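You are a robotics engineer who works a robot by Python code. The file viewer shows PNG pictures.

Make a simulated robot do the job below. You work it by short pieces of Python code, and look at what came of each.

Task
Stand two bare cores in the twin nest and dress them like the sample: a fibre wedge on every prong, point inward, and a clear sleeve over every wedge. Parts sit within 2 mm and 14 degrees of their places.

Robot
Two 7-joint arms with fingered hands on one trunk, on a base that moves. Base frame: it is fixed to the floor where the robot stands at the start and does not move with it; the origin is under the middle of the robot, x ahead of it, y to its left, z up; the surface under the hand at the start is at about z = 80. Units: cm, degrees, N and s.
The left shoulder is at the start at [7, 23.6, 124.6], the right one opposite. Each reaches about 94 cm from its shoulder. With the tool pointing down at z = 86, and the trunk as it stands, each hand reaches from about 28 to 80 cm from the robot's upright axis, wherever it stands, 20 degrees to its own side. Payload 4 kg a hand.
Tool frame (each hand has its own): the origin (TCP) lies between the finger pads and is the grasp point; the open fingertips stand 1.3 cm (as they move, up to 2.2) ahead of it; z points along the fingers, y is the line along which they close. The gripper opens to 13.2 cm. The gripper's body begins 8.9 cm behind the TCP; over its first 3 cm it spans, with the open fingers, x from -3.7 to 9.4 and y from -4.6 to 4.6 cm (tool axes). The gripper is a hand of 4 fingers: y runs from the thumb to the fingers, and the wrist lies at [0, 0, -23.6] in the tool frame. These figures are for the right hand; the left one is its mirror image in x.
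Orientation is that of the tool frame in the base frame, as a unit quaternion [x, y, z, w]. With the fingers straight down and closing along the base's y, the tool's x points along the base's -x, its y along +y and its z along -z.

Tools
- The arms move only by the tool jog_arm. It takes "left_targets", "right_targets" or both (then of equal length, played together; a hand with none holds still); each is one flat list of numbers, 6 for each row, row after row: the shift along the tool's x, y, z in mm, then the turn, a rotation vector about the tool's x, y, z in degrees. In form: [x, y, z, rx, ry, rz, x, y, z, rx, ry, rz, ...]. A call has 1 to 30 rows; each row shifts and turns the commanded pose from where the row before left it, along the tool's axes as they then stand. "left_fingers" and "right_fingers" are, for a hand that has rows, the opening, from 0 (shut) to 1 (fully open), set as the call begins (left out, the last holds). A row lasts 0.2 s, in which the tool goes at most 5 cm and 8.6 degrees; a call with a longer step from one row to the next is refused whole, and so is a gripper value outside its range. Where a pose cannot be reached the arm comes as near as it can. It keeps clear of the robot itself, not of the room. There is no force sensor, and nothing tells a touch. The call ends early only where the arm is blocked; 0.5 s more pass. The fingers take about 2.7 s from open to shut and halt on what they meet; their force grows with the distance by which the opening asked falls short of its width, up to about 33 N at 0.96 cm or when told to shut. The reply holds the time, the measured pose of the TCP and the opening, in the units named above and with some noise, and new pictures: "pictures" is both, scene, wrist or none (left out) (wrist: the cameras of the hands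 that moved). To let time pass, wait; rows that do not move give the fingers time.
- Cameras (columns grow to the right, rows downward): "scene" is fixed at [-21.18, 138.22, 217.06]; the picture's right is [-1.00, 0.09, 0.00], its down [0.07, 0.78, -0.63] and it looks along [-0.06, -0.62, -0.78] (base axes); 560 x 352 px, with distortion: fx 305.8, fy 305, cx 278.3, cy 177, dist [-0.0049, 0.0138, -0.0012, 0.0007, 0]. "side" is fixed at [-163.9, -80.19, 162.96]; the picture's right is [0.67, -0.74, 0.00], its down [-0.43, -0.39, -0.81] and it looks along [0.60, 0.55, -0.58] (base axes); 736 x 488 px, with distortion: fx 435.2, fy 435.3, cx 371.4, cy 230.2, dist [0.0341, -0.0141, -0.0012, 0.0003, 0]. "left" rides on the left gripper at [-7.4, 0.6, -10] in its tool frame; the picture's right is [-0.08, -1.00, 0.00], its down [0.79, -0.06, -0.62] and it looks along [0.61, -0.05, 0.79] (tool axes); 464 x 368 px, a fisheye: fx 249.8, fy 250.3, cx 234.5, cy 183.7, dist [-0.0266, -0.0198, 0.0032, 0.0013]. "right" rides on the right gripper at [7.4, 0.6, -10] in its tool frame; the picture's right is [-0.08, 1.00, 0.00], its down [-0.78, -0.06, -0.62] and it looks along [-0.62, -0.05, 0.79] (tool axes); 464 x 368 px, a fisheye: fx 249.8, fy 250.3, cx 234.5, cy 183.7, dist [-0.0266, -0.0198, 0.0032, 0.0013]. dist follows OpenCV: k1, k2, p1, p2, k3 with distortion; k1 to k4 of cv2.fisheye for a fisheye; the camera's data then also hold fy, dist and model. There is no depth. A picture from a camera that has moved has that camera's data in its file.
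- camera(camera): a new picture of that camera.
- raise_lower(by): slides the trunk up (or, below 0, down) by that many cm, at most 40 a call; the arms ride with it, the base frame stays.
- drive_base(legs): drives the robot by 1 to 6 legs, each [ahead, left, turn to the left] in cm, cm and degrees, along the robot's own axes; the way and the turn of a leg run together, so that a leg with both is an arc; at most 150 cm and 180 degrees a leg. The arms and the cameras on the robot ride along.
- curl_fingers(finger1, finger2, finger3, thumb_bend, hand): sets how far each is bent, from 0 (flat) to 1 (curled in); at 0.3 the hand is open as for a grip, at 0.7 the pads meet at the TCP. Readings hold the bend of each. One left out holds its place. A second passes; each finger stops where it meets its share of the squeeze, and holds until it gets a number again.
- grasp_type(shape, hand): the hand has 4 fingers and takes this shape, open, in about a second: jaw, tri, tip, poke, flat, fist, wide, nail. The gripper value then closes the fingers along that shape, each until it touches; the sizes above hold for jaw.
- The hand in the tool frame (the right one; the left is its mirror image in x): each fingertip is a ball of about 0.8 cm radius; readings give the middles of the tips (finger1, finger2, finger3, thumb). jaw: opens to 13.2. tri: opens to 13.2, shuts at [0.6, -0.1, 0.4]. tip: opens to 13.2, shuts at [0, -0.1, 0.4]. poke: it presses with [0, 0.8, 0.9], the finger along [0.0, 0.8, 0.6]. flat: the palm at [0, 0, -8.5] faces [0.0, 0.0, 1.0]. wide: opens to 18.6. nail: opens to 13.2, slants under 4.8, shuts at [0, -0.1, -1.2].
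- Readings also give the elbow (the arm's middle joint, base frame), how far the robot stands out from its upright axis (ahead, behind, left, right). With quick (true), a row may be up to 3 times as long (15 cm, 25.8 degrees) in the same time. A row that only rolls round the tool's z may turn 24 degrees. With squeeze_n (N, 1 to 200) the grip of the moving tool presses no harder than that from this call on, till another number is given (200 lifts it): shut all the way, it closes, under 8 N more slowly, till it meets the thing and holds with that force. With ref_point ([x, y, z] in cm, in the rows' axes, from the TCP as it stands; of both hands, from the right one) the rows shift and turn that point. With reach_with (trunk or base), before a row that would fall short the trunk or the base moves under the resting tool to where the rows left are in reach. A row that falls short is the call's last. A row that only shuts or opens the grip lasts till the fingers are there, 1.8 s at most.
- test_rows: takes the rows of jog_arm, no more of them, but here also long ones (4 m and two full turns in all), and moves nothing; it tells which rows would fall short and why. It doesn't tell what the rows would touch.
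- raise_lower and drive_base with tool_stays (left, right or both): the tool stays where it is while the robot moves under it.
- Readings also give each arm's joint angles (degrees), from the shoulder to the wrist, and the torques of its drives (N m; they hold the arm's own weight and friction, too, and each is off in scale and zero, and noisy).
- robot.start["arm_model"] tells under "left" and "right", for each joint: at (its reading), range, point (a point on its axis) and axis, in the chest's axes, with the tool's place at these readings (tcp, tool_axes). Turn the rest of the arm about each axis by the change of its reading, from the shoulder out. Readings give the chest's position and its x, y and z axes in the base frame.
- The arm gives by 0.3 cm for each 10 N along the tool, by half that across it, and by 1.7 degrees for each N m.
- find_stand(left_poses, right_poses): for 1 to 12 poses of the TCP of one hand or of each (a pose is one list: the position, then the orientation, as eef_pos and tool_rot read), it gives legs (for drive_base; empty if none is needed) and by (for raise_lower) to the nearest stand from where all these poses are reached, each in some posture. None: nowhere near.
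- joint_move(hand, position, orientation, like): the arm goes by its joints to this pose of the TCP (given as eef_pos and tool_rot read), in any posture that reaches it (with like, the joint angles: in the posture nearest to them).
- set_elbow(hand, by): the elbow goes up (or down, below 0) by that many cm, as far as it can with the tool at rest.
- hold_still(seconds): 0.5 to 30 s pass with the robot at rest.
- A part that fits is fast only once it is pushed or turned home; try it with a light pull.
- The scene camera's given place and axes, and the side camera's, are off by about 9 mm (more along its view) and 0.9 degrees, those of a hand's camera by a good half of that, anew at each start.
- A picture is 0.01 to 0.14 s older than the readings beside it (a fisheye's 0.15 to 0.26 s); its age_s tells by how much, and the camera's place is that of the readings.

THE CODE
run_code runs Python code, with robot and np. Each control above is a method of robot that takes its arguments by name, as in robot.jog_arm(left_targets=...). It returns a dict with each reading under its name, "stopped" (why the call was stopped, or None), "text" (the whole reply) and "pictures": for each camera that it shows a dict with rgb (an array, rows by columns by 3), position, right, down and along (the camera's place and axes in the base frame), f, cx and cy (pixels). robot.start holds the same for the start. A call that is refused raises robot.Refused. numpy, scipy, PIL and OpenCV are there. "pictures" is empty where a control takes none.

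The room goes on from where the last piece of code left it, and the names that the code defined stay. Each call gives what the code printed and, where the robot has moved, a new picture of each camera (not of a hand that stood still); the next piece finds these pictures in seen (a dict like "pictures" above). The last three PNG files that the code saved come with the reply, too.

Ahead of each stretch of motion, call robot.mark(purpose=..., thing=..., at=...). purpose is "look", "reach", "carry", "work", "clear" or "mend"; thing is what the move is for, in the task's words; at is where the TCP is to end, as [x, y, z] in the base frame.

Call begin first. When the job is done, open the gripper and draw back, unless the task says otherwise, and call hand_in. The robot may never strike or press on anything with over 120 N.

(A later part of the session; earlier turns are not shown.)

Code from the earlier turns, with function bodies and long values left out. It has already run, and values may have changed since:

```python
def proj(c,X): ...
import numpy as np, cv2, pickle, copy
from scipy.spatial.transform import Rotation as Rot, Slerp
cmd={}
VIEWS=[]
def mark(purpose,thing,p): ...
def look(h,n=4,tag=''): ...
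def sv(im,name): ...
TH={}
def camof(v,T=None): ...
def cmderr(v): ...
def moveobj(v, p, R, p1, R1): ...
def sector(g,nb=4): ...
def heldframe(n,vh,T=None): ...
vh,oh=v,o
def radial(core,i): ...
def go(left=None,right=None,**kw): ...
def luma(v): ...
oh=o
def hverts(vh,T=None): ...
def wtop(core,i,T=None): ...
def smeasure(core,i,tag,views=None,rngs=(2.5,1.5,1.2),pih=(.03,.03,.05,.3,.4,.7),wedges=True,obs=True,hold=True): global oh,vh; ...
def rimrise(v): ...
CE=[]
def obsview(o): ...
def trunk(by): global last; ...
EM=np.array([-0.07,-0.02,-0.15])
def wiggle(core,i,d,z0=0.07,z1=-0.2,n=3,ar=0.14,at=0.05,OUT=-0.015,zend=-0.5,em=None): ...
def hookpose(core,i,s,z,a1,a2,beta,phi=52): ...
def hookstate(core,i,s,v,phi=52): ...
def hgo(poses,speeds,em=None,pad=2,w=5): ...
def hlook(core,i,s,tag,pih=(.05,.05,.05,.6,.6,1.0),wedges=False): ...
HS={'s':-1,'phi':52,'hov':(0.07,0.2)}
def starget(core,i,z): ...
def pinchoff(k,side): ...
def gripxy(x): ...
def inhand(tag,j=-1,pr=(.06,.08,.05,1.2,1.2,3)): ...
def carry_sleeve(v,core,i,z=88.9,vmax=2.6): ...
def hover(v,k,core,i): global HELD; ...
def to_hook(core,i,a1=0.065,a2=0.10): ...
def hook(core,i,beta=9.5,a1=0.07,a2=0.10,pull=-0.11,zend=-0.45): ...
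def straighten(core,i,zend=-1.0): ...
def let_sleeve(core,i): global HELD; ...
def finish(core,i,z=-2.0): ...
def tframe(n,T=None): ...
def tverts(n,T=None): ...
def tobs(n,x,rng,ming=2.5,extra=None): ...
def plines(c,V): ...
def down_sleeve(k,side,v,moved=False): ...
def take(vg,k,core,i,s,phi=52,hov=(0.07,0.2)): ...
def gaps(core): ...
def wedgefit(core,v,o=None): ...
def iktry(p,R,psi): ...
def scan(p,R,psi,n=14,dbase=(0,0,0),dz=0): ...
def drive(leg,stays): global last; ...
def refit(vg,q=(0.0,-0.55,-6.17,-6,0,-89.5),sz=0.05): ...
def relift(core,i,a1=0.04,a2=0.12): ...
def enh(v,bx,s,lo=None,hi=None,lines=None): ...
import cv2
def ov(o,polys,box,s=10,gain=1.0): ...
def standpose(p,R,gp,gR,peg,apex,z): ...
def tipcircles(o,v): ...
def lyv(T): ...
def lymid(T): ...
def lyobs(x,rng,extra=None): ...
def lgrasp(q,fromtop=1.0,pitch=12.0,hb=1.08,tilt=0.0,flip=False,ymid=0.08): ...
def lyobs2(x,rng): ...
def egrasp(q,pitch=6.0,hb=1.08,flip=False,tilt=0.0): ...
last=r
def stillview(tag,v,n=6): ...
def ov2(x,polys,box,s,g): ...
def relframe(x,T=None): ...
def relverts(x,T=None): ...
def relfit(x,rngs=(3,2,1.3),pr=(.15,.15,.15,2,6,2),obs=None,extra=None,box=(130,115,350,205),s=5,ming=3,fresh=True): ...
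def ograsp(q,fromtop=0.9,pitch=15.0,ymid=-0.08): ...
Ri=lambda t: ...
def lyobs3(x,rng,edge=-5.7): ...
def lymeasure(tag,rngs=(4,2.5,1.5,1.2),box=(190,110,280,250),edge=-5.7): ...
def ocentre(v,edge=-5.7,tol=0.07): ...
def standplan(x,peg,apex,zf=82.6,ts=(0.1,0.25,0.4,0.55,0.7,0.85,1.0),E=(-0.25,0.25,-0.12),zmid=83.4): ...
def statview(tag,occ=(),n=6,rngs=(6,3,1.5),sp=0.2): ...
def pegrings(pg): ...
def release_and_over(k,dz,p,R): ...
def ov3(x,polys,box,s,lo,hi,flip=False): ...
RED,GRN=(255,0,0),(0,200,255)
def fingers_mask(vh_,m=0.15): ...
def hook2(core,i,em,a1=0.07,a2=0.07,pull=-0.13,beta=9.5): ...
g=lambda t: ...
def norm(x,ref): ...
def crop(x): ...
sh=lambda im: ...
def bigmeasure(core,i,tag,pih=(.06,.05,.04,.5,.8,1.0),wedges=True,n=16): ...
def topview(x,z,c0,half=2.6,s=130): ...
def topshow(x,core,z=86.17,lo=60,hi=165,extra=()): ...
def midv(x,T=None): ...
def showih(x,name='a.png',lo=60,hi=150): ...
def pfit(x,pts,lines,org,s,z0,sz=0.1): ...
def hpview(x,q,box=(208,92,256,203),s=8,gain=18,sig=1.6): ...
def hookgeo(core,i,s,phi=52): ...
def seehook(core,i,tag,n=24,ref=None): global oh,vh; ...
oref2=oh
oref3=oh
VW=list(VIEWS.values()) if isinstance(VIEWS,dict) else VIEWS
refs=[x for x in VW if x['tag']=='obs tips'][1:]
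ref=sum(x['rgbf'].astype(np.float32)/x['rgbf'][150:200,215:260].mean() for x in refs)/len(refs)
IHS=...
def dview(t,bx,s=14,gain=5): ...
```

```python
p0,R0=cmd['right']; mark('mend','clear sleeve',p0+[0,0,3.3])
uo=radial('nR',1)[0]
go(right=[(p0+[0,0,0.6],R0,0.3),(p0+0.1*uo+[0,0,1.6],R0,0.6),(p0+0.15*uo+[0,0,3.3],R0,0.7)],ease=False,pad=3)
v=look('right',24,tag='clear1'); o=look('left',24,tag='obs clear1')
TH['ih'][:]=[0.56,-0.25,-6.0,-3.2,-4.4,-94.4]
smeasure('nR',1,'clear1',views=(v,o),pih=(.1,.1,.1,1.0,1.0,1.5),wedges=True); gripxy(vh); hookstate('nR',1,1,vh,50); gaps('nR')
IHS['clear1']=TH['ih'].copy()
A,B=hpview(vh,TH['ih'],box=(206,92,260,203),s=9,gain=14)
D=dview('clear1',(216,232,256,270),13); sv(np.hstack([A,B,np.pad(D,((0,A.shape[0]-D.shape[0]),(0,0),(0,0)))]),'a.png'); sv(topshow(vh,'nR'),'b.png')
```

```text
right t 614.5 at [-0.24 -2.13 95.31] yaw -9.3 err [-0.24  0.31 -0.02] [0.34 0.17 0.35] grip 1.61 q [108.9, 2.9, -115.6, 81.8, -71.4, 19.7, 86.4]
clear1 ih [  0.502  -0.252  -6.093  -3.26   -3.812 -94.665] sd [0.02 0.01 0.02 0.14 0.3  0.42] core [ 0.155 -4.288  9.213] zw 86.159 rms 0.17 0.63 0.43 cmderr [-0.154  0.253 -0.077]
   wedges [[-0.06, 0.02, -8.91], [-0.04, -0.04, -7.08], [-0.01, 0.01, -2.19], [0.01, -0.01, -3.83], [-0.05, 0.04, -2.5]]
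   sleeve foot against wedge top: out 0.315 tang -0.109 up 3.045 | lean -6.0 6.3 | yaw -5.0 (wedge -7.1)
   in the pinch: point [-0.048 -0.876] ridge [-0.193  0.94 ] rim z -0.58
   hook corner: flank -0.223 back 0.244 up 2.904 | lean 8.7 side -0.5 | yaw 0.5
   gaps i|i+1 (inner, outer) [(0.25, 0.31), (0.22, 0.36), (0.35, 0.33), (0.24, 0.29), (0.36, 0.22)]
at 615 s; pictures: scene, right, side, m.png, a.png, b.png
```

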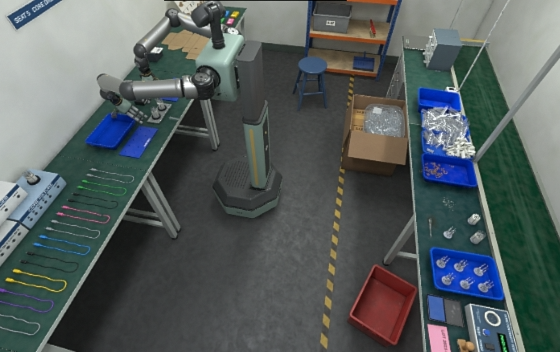

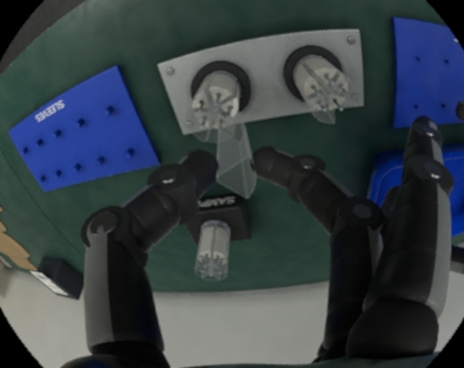

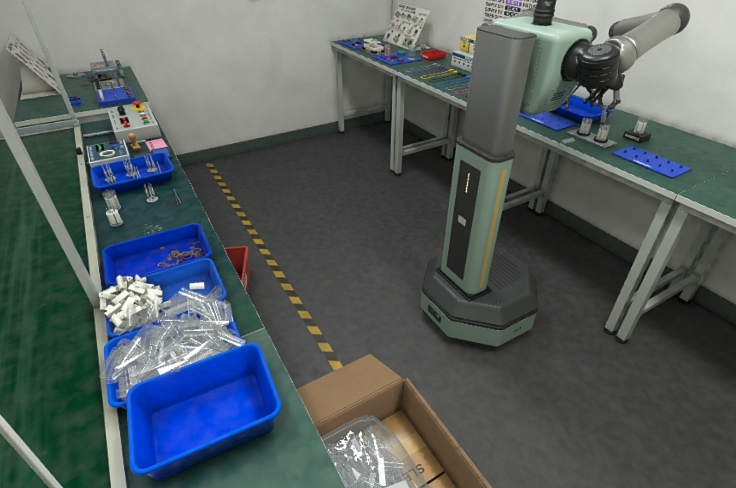

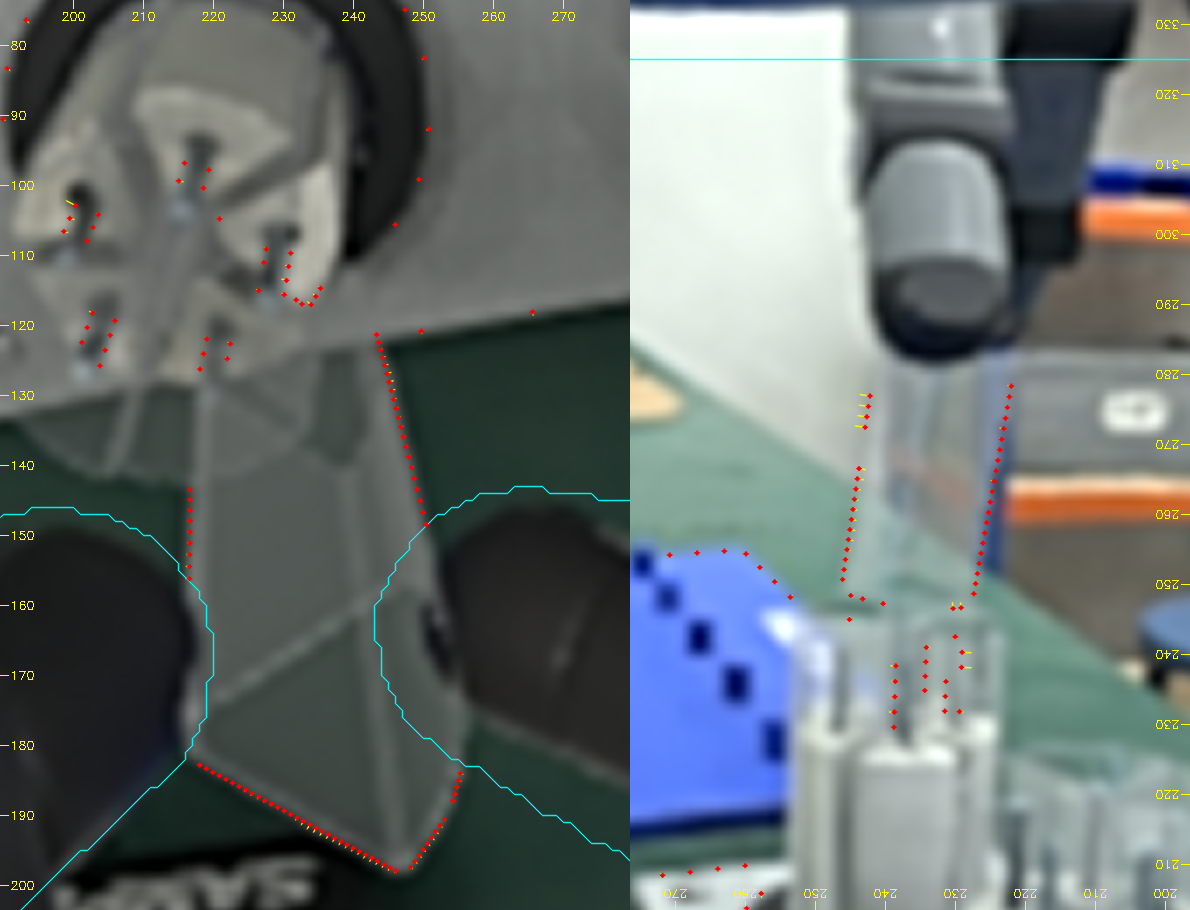

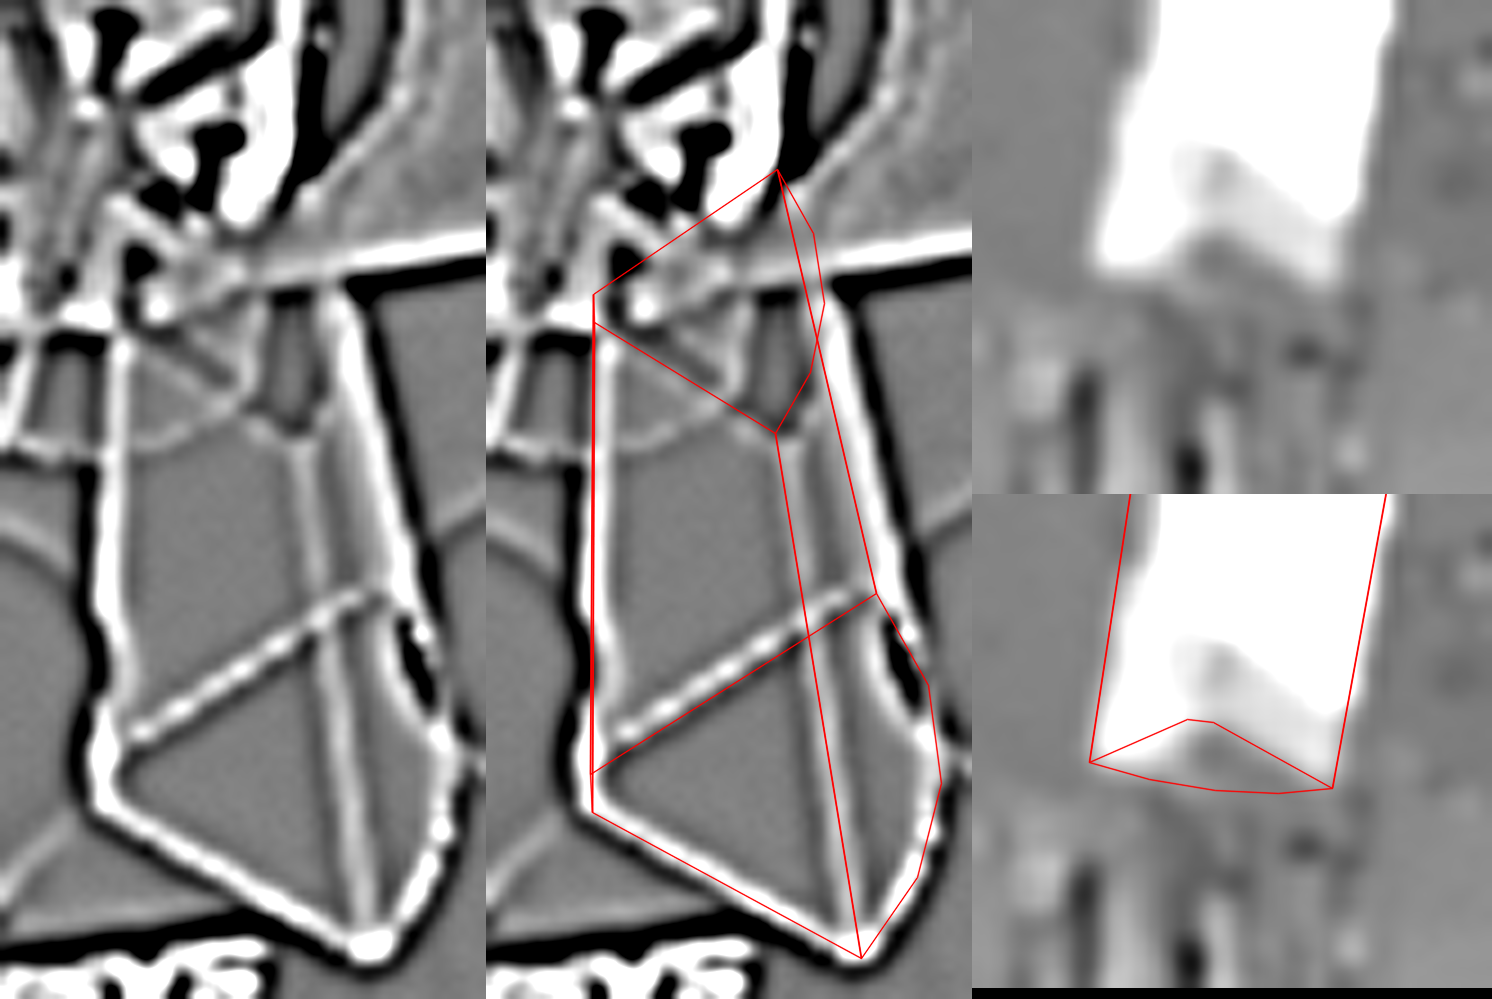

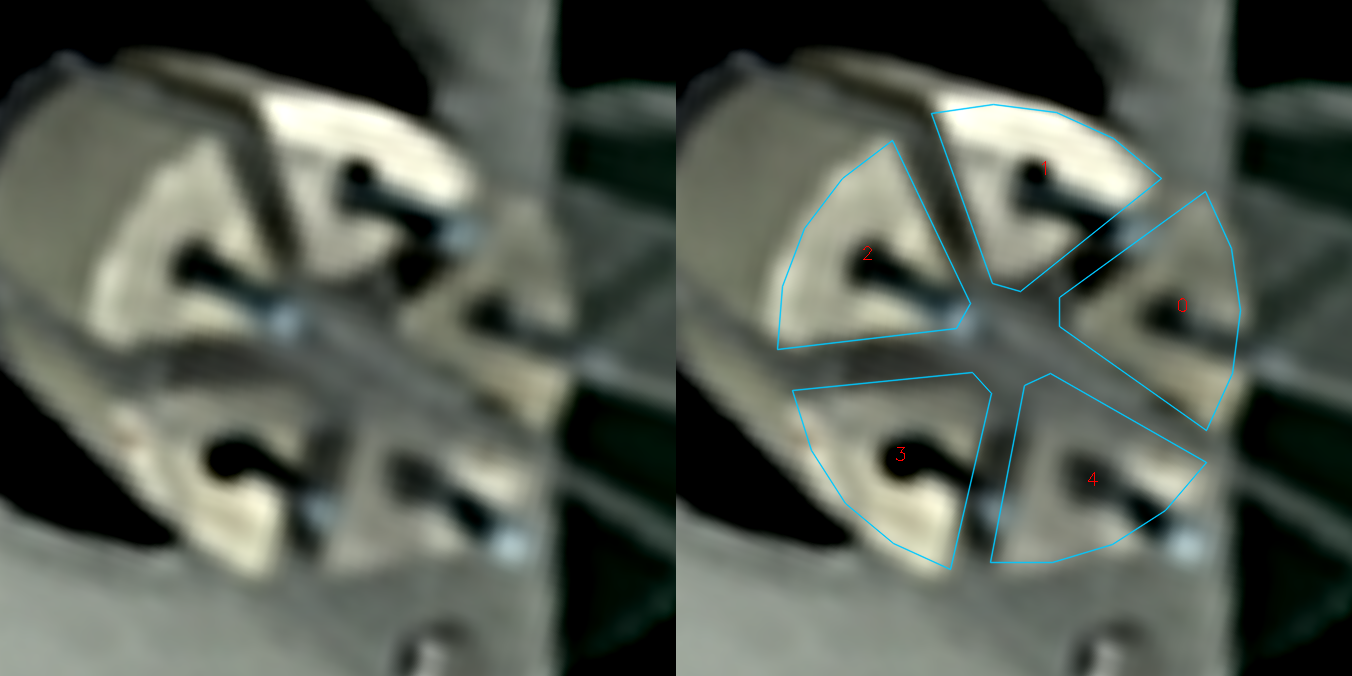

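```python
import inspect
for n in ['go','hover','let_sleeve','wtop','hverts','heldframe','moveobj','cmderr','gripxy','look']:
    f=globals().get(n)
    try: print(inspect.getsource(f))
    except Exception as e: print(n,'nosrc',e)
print(HS); print(TH['ih'],TH['nR'],TH['nL']); print([TH['qnR%d'%j].round(2) for j in range(5)]); print([TH['qnL%d'%j].round(2) for j in range(5)]); print(np.array(CE[-6:]).round(2))
```

```text
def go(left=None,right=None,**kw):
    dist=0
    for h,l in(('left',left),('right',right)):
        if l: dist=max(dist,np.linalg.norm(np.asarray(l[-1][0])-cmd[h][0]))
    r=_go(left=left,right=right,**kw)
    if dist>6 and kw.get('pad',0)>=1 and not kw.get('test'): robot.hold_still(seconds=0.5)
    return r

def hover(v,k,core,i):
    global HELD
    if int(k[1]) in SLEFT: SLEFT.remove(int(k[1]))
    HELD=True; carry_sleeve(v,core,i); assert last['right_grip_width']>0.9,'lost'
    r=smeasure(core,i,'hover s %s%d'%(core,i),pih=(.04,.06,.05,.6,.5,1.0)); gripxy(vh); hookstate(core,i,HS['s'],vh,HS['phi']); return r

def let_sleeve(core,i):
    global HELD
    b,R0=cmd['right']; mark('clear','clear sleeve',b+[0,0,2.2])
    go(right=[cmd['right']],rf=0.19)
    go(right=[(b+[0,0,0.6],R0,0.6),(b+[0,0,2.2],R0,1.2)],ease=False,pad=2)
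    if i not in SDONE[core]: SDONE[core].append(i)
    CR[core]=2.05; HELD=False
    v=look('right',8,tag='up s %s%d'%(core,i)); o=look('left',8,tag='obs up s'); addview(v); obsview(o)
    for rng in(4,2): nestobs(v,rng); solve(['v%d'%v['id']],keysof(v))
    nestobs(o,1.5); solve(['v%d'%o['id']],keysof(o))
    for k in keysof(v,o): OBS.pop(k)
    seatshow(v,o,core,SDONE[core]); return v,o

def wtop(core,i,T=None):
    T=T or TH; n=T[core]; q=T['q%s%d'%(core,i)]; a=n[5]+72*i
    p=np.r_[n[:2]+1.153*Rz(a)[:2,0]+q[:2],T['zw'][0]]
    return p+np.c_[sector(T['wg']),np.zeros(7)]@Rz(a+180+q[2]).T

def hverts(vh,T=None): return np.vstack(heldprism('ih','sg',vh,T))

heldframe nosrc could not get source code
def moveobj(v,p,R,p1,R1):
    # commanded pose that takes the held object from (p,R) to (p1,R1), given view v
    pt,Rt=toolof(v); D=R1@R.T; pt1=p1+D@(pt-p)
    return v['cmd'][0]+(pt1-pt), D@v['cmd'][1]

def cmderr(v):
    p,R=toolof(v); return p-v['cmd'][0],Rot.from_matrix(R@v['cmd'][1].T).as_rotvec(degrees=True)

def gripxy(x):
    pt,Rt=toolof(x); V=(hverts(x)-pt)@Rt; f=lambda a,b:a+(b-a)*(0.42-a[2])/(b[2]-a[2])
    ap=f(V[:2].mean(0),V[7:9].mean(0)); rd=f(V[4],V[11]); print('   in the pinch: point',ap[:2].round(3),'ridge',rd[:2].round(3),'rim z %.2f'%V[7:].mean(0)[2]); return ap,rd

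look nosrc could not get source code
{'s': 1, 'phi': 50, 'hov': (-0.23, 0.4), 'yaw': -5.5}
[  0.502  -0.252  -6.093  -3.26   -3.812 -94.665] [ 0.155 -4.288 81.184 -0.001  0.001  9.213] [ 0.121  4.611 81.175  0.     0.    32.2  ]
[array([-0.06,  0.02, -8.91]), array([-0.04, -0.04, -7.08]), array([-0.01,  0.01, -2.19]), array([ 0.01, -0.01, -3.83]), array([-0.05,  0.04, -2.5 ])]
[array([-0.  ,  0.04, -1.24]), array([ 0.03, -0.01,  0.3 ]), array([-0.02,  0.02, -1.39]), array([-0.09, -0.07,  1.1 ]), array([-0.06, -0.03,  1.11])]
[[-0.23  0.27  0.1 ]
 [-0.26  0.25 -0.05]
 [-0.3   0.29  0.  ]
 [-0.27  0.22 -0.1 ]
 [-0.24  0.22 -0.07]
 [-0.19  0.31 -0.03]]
at 615 s; pictures: none, as the robot has not moved
```

```python
v=look('right',16,tag='ctx'); o=look('left',16,tag='obs ctx')
A=cv2.resize(np.clip(v['rgbf'],0,255).astype(np.uint8),None,fx=2,fy=2,interpolation=cv2.INTER_CUBIC); B=cv2.resize(np.clip(o['rgbf'],0,255).astype(np.uint8),None,fx=2,fy=2,interpolation=cv2.INTER_CUBIC)
sv(np.hstack([A,B]),'a.png')
print(TH['wg'],TH['sg']); print(sector(TH['wg'])); print(sector(TH['sg']) if len(TH['sg'])>=4 else '')
```

```text
[0.735 0.393 0.919 0.66  4.006 0.11 ] [0.95  0.478 1.135 0.87  6.71  0.13 ]
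[[ 0.735 -0.11 ]
 [ 0.735  0.11 ]
 [-0.393  0.919]
 [-0.592  0.478]
 [-0.66   0.   ]
 [-0.592 -0.478]
 [-0.393 -0.919]]
[[ 0.95  -0.13 ]
 [ 0.95   0.13 ]
 [-0.478  1.135]
 [-0.769  0.6  ]
 [-0.87   0.   ]
 [-0.769 -0.6  ]
 [-0.478 -1.135]]
at 615 s; pictures: a.png
```

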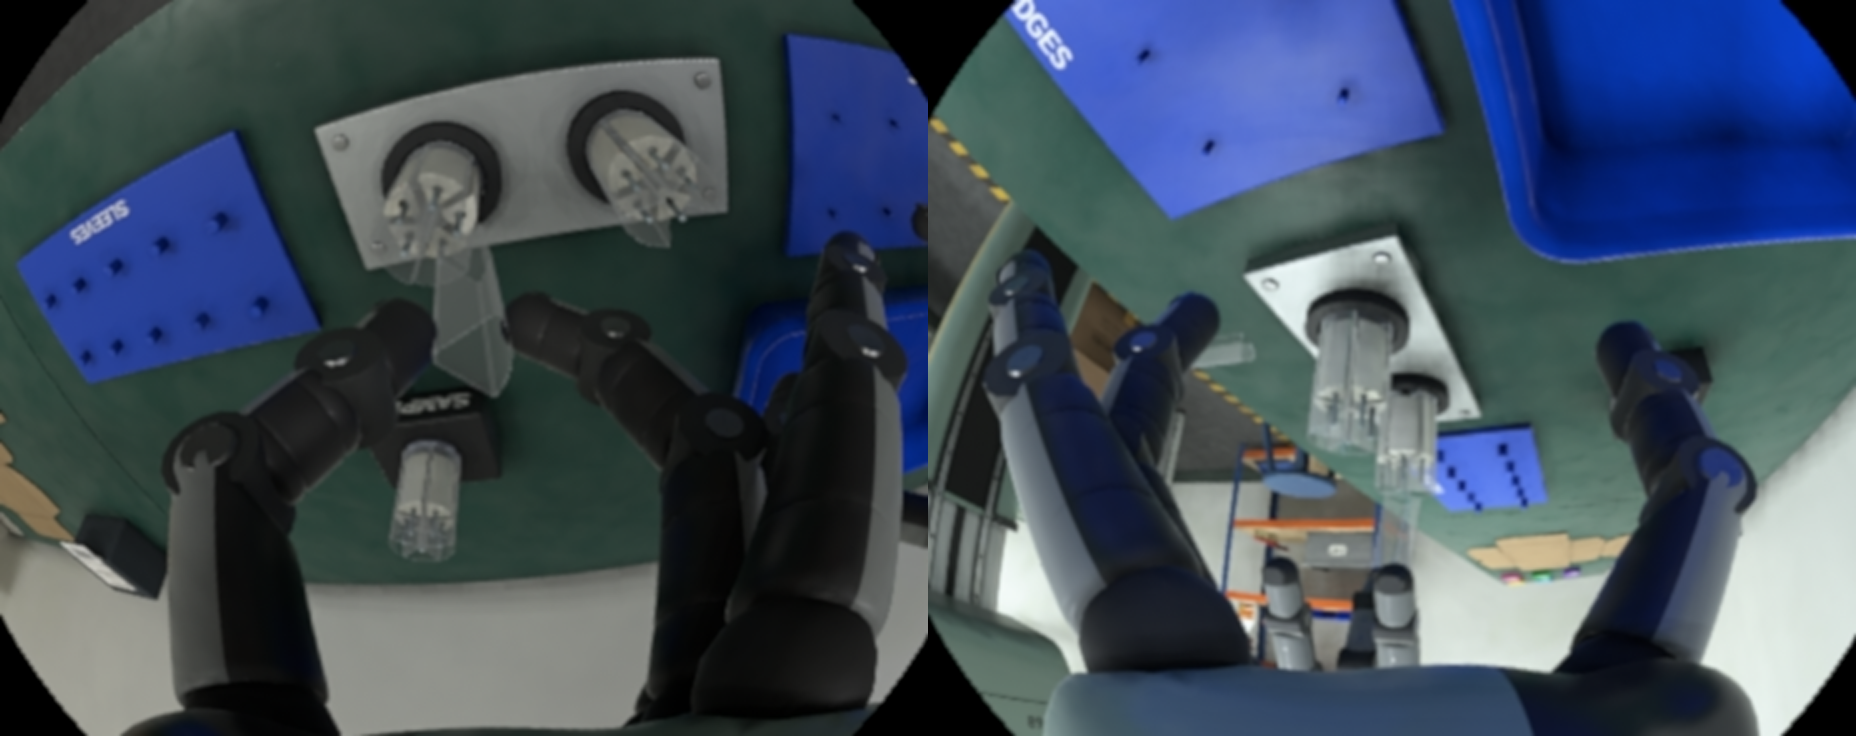

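```python
kq={n:TH[n].copy() for n in ['qnR%d'%j for j in range(5)]+['nR','ih']}
smeasure('nR',1,'ctx',views=(v,o),pih=(.02,.02,.015,.2,.2,.4),wedges=False)
print(radial('nR',1))
TH['qnR1'][:]=(-0.02,0.06,-6.5)
sv(topshow(vh,'nR'),'a.png')
```

```text
ctx ih [  0.502  -0.251  -6.094  -3.257  -3.804 -94.675] sd [0.01 0.01 0.01 0.09 0.13 0.27] core [ 0.144 -4.286  8.945] zw 86.161 rms 0.17 0.57 0.39 cmderr [-0.165  0.252 -0.078]
   wedges [[-0.06, 0.02, -8.91], [-0.04, -0.04, -7.07], [-0.01, 0.01, -2.19], [0.01, -0.01, -3.83], [-0.05, 0.04, -2.5]]
   sleeve foot against wedge top: out 0.317 tang -0.113 up 3.042 | lean -6.0 6.3 | yaw -4.7 (wedge -7.1)
(array([0.157, 0.988, 0.   ]), array([-0.988,  0.157,  0.   ]))
at 615 s; pictures: m.png, a.png
```

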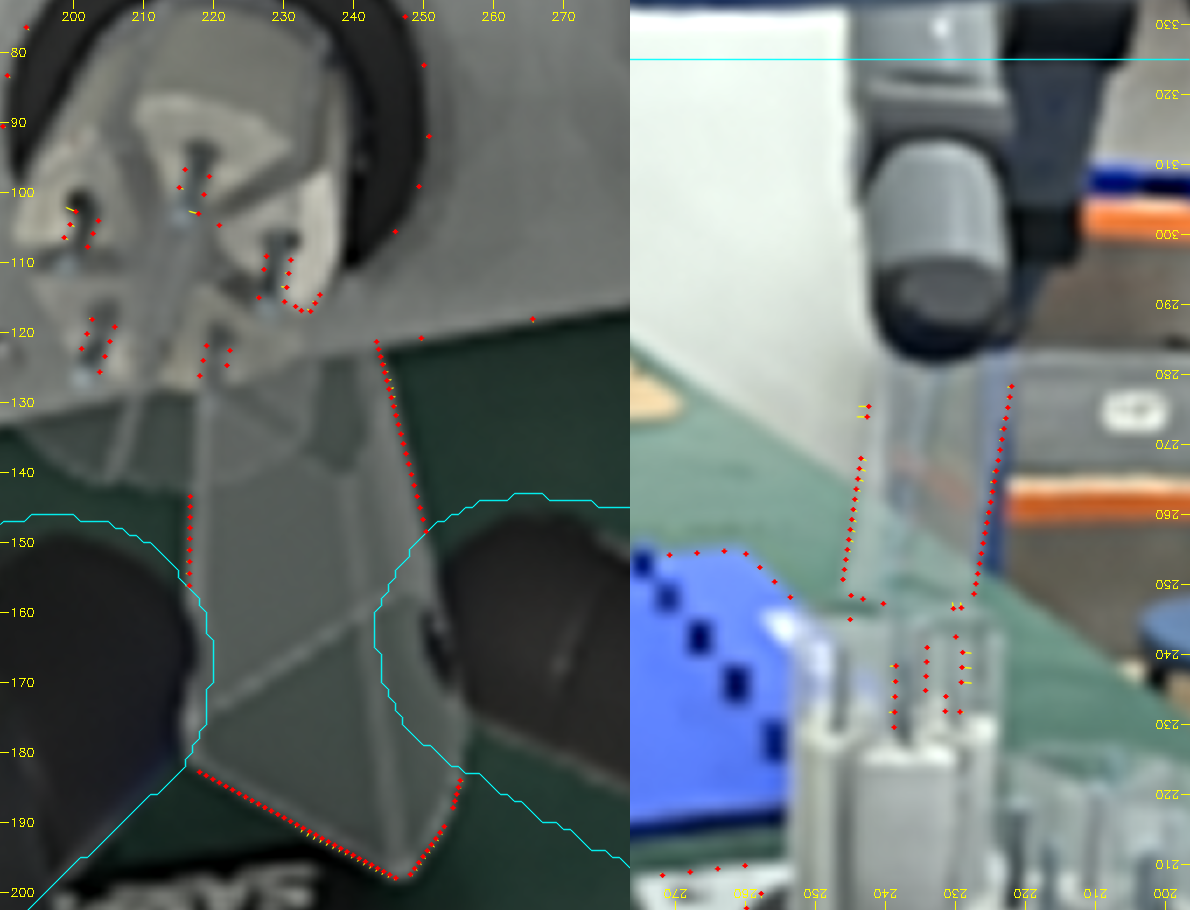

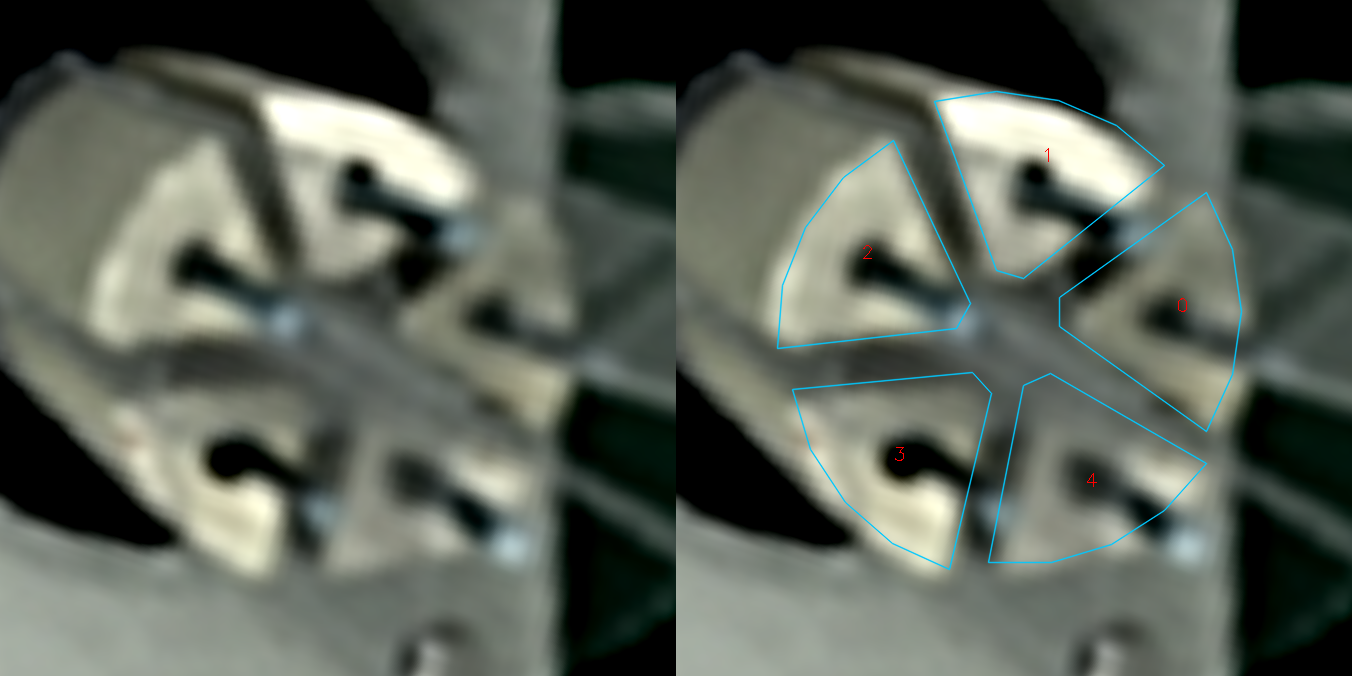

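```python
from scipy.ndimage import map_coordinates
def edgeprof(x,core,i,q=None,show=True,half=0.3):
    T=dict(TH); 
    if q is not None: T['q%s%d'%(core,i)]=np.array(q,float)
    W=wtop(core,i,T); c=W.mean(0); im=x['rgbf'].astype(np.float32).mean(2); out=[]; rows=[]
    for a,b,n in((1,2,7),(2,3,2),(3,4,2),(4,5,2),(5,6,2),(6,0,7)):
        for f in (np.arange(n)+0.5)/n:
            P=W[a]+(W[b]-W[a])*f; t=(W[b]-W[a])/np.linalg.norm(W[b]-W[a]); nn=np.array([t[1],-t[0],0]); nn*=np.sign((P-c)@nn)
            s_=np.linspace(-half,half,61); pr=0
            for dt in(-0.06,0,0.06):
                uv=proj(camof(x),P+dt*t+s_[:,None]*nn); pr=pr+map_coordinates(im,[uv[:,1],uv[:,0]],order=3)/3
            g_=-np.gradient(pr,s_); k=8+np.argmax(g_[8:-8]); out.append((a,b,f,s_[k],g_[k],P,nn)); rows.append(pr)
    if show:
        for r in out: print('edge %d-%d f %.2f off %+.2f grad %.0f'%r[:5])
    return out,np.array(rows)
E,rows=edgeprof(vh,'nR',1)
print(wtop('nR',1).round(2))
im,f=topview(vh,86.17,wtop('nR',1).mean(0)[:2],half=1.4,s=300); A=np.clip((im-50)/(190-50)*255,0,255).astype(np.uint8); B=A.copy()
for q,col in(((-0.02,0.06,-6.5),GRN),((-0.03,0.01,-11),RED)):
    T=dict(TH); T['qnR1']=np.array(q); cv2.polylines(B,[f(wtop('nR',1,T)).round().astype(np.int32)],True,col,1,cv2.LINE_AA)
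for r in E: cv2.circle(B,tuple(f((r[5]+r[3]*r[6])[None])[0].round().astype(int).tolist()),3,(255,255,0),-1)
sv(np.hstack([A,B]),'a.png')
```

```text
edge 1-2 f 0.07 off +0.02 grad 192
edge 1-2 f 0.21 off +0.05 grad 248
edge 1-2 f 0.36 off +0.06 grad 202
edge 1-2 f 0.50 off -0.10 grad 133
edge 1-2 f 0.64 off +0.02 grad 201
edge 1-2 f 0.79 off +0.07 grad 196
edge 1-2 f 0.93 off +0.07 grad 57
edge 2-3 f 0.25 off -0.12 grad 195
edge 2-3 f 0.75 off -0.09 grad 325
edge 3-4 f 0.25 off -0.08 grad 454
edge 3-4 f 0.75 off -0.03 grad 708
edge 4-5 f 0.25 off -0.03 grad 659
edge 4-5 f 0.75 off +0.00 grad 613
edge 5-6 f 0.25 off +0.05 grad 466
edge 5-6 f 0.75 off +0.21 grad 349
edge 6-0 f 0.07 off -0.01 grad 382
edge 6-0 f 0.21 off -0.03 grad 338
edge 6-0 f 0.36 off +0.01 grad 209
edge 6-0 f 0.50 off +0.02 grad 269
edge 6-0 f 0.64 off +0.02 grad 268
edge 6-0 f 0.79 off +0.04 grad 231
edge 6-0 f 0.93 off +0.06 grad 154
[[ 0.   -3.77 86.16]
 [ 0.21 -3.83 86.16]
 [ 1.3  -2.96 86.16]
 [ 0.92 -2.65 86.16]
 [ 0.48 -2.45 86.16]
 [ 0.   -2.39 86.16]
 [-0.47 -2.46 86.16]]
at 615 s; pictures: a.png
```

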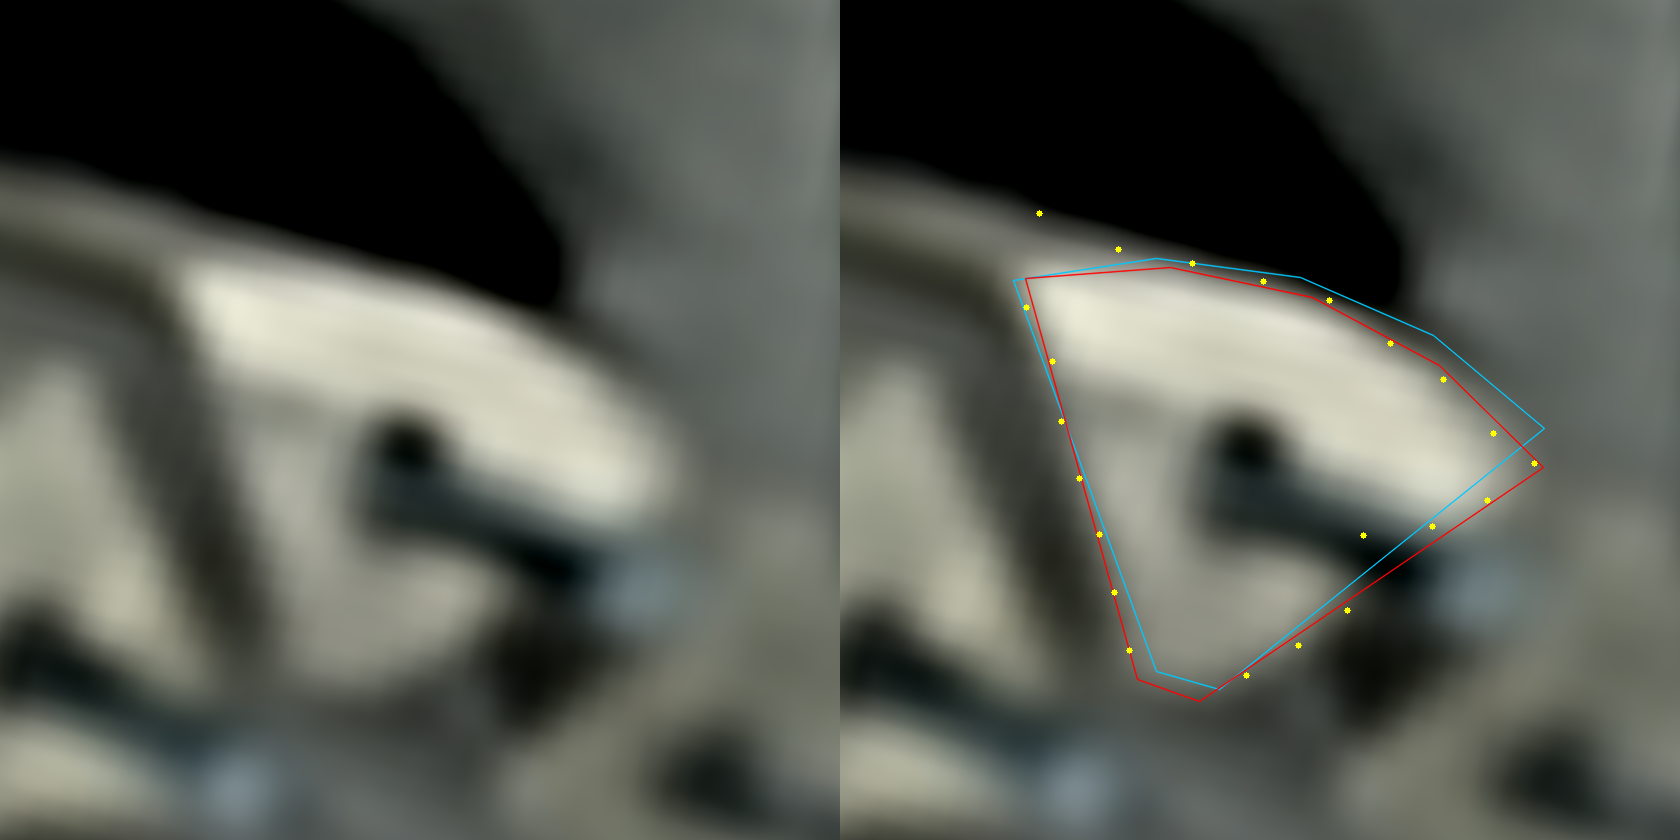

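```python
TH['qnR1'][:]=(-0.035,0.02,-10.8); HS.update(yaw=-10.0,hov=(-0.23,0.40)); REF0=(vh,oh)
hookstate('nR',1,1,vh,50)
p,R=heldframe('ih',vh); a,b=moveobj(vh,p,R,*hookpose('nR',1,1,0.33,0.07,0.07,9.5,50)); print(a,np.degrees(np.linalg.norm(Rot.from_matrix(b@cmd['right'][1].T).as_rotvec())))
mark('mend','clear sleeve',a)
EMK=np.array([-0.21,0.26,-0.04])
hgo([hookpose('nR',1,1,*x,9.5,50) for x in((2.3,*HS['hov']),(1.3,*HS['hov']),(0.62,0.07,0.07),(0.30,0.07,0.07))],[0.3,0.4,0.4,0.25],em=EMK,pad=2)
CE[:]=[]
kq=TH['qnR1'].copy()
v=look('right',24,tag='lean R1 d'); o=look('left',24,tag='obs lean R1 d')
smeasure('nR',1,'lean R1 d',views=(v,o),pih=(.02,.02,.015,.2,.2,.4),wedges=False); TH['qnR1'][:]=kq; hookstate('nR',1,1,vh,50); CE.append(cmderr(vh)[0]); print(last['right_joint torques'])
def wshow(x,core,i,qs=(),lo=50,hi=190,half=1.5,s=280,slv=True):
    im,f=topview(x,86.17,wtop(core,i).mean(0)[:2],half=half,s=s); A=np.clip((im-lo)/(hi-lo)*255,0,255).astype(np.uint8); B=A.copy()
    cv2.polylines(B,[f(wtop(core,i)).round().astype(np.int32)],True,GRN,1,cv2.LINE_AA)
    for q in qs:
        T=dict(TH); T['q%s%d'%(core,i)]=np.array(q); cv2.polylines(B,[f(wtop(core,i,T)).round().astype(np.int32)],True,(255,255,0),1,cv2.LINE_AA)
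    if slv:
        P_=hverts(x)[:7]; c=camof(x)['position']; Q=c+(P_-c)*((86.17-c[2])/(P_[:,2]-c[2]))[:,None]; cv2.polylines(B,[f(Q).round().astype(np.int32)],True,RED,1,cv2.LINE_AA)
    return np.hstack([A,B])
sv(wshow(vh,'nR',1),'a.png'); E,_=edgeprof(vh,'nR',1,show=False); print(np.round([r[3] for r in E],2))
```

```text
hook corner: flank -0.129 back 0.144 up 2.900 | lean 8.7 side 0.2 | yaw 5.2
[-0.273 -2.491 92.761] 5.285821490208382
right t 616.8 at [-0.52 -2.24 92.74] yaw -14.3 err [-0.3   0.26  0.05] [0.47 0.3  0.6 ] grip 1.61 q [105.9, 3.0, -115.8, 82.1, -71.0, 16.1, 91.8]
lean R1 d ih [  0.513  -0.269  -6.095  -3.405  -3.88  -94.932] sd [0.01 0.01 0.01 0.12 0.14 0.28] core [ 0.16  -4.286  9.568] zw 86.169 rms 0.19 0.44 0.71 cmderr [-0.303  0.151 -0.038]
   wedges [[-0.06, 0.02, -8.91], [-0.04, 0.02, -10.81], [-0.01, 0.01, -2.19], [0.01, -0.01, -3.83], [-0.05, 0.04, -2.5]]
   sleeve foot against wedge top: out -0.070 tang 0.163 up 0.455 | lean -6.9 7.0 | yaw -10.6 (wedge -10.8)
   hook corner: flank 0.178 back -0.059 up 0.293 | lean 9.7 side -0.1 | yaw -0.6
[31.49, 1.47, 7.43, -2.6, -0.17, 0.06, 0.08]
[-0.03 -0.02  0.    0.06 -0.13  0.01  0.01 -0.11 -0.11 -0.06 -0.02  0.05  0.1   0.14  0.22  0.04  0.01  0.04  0.01  0.01  0.02  0.  ]
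at 619 s; pictures: scene, right, side, m.png, a.png
```

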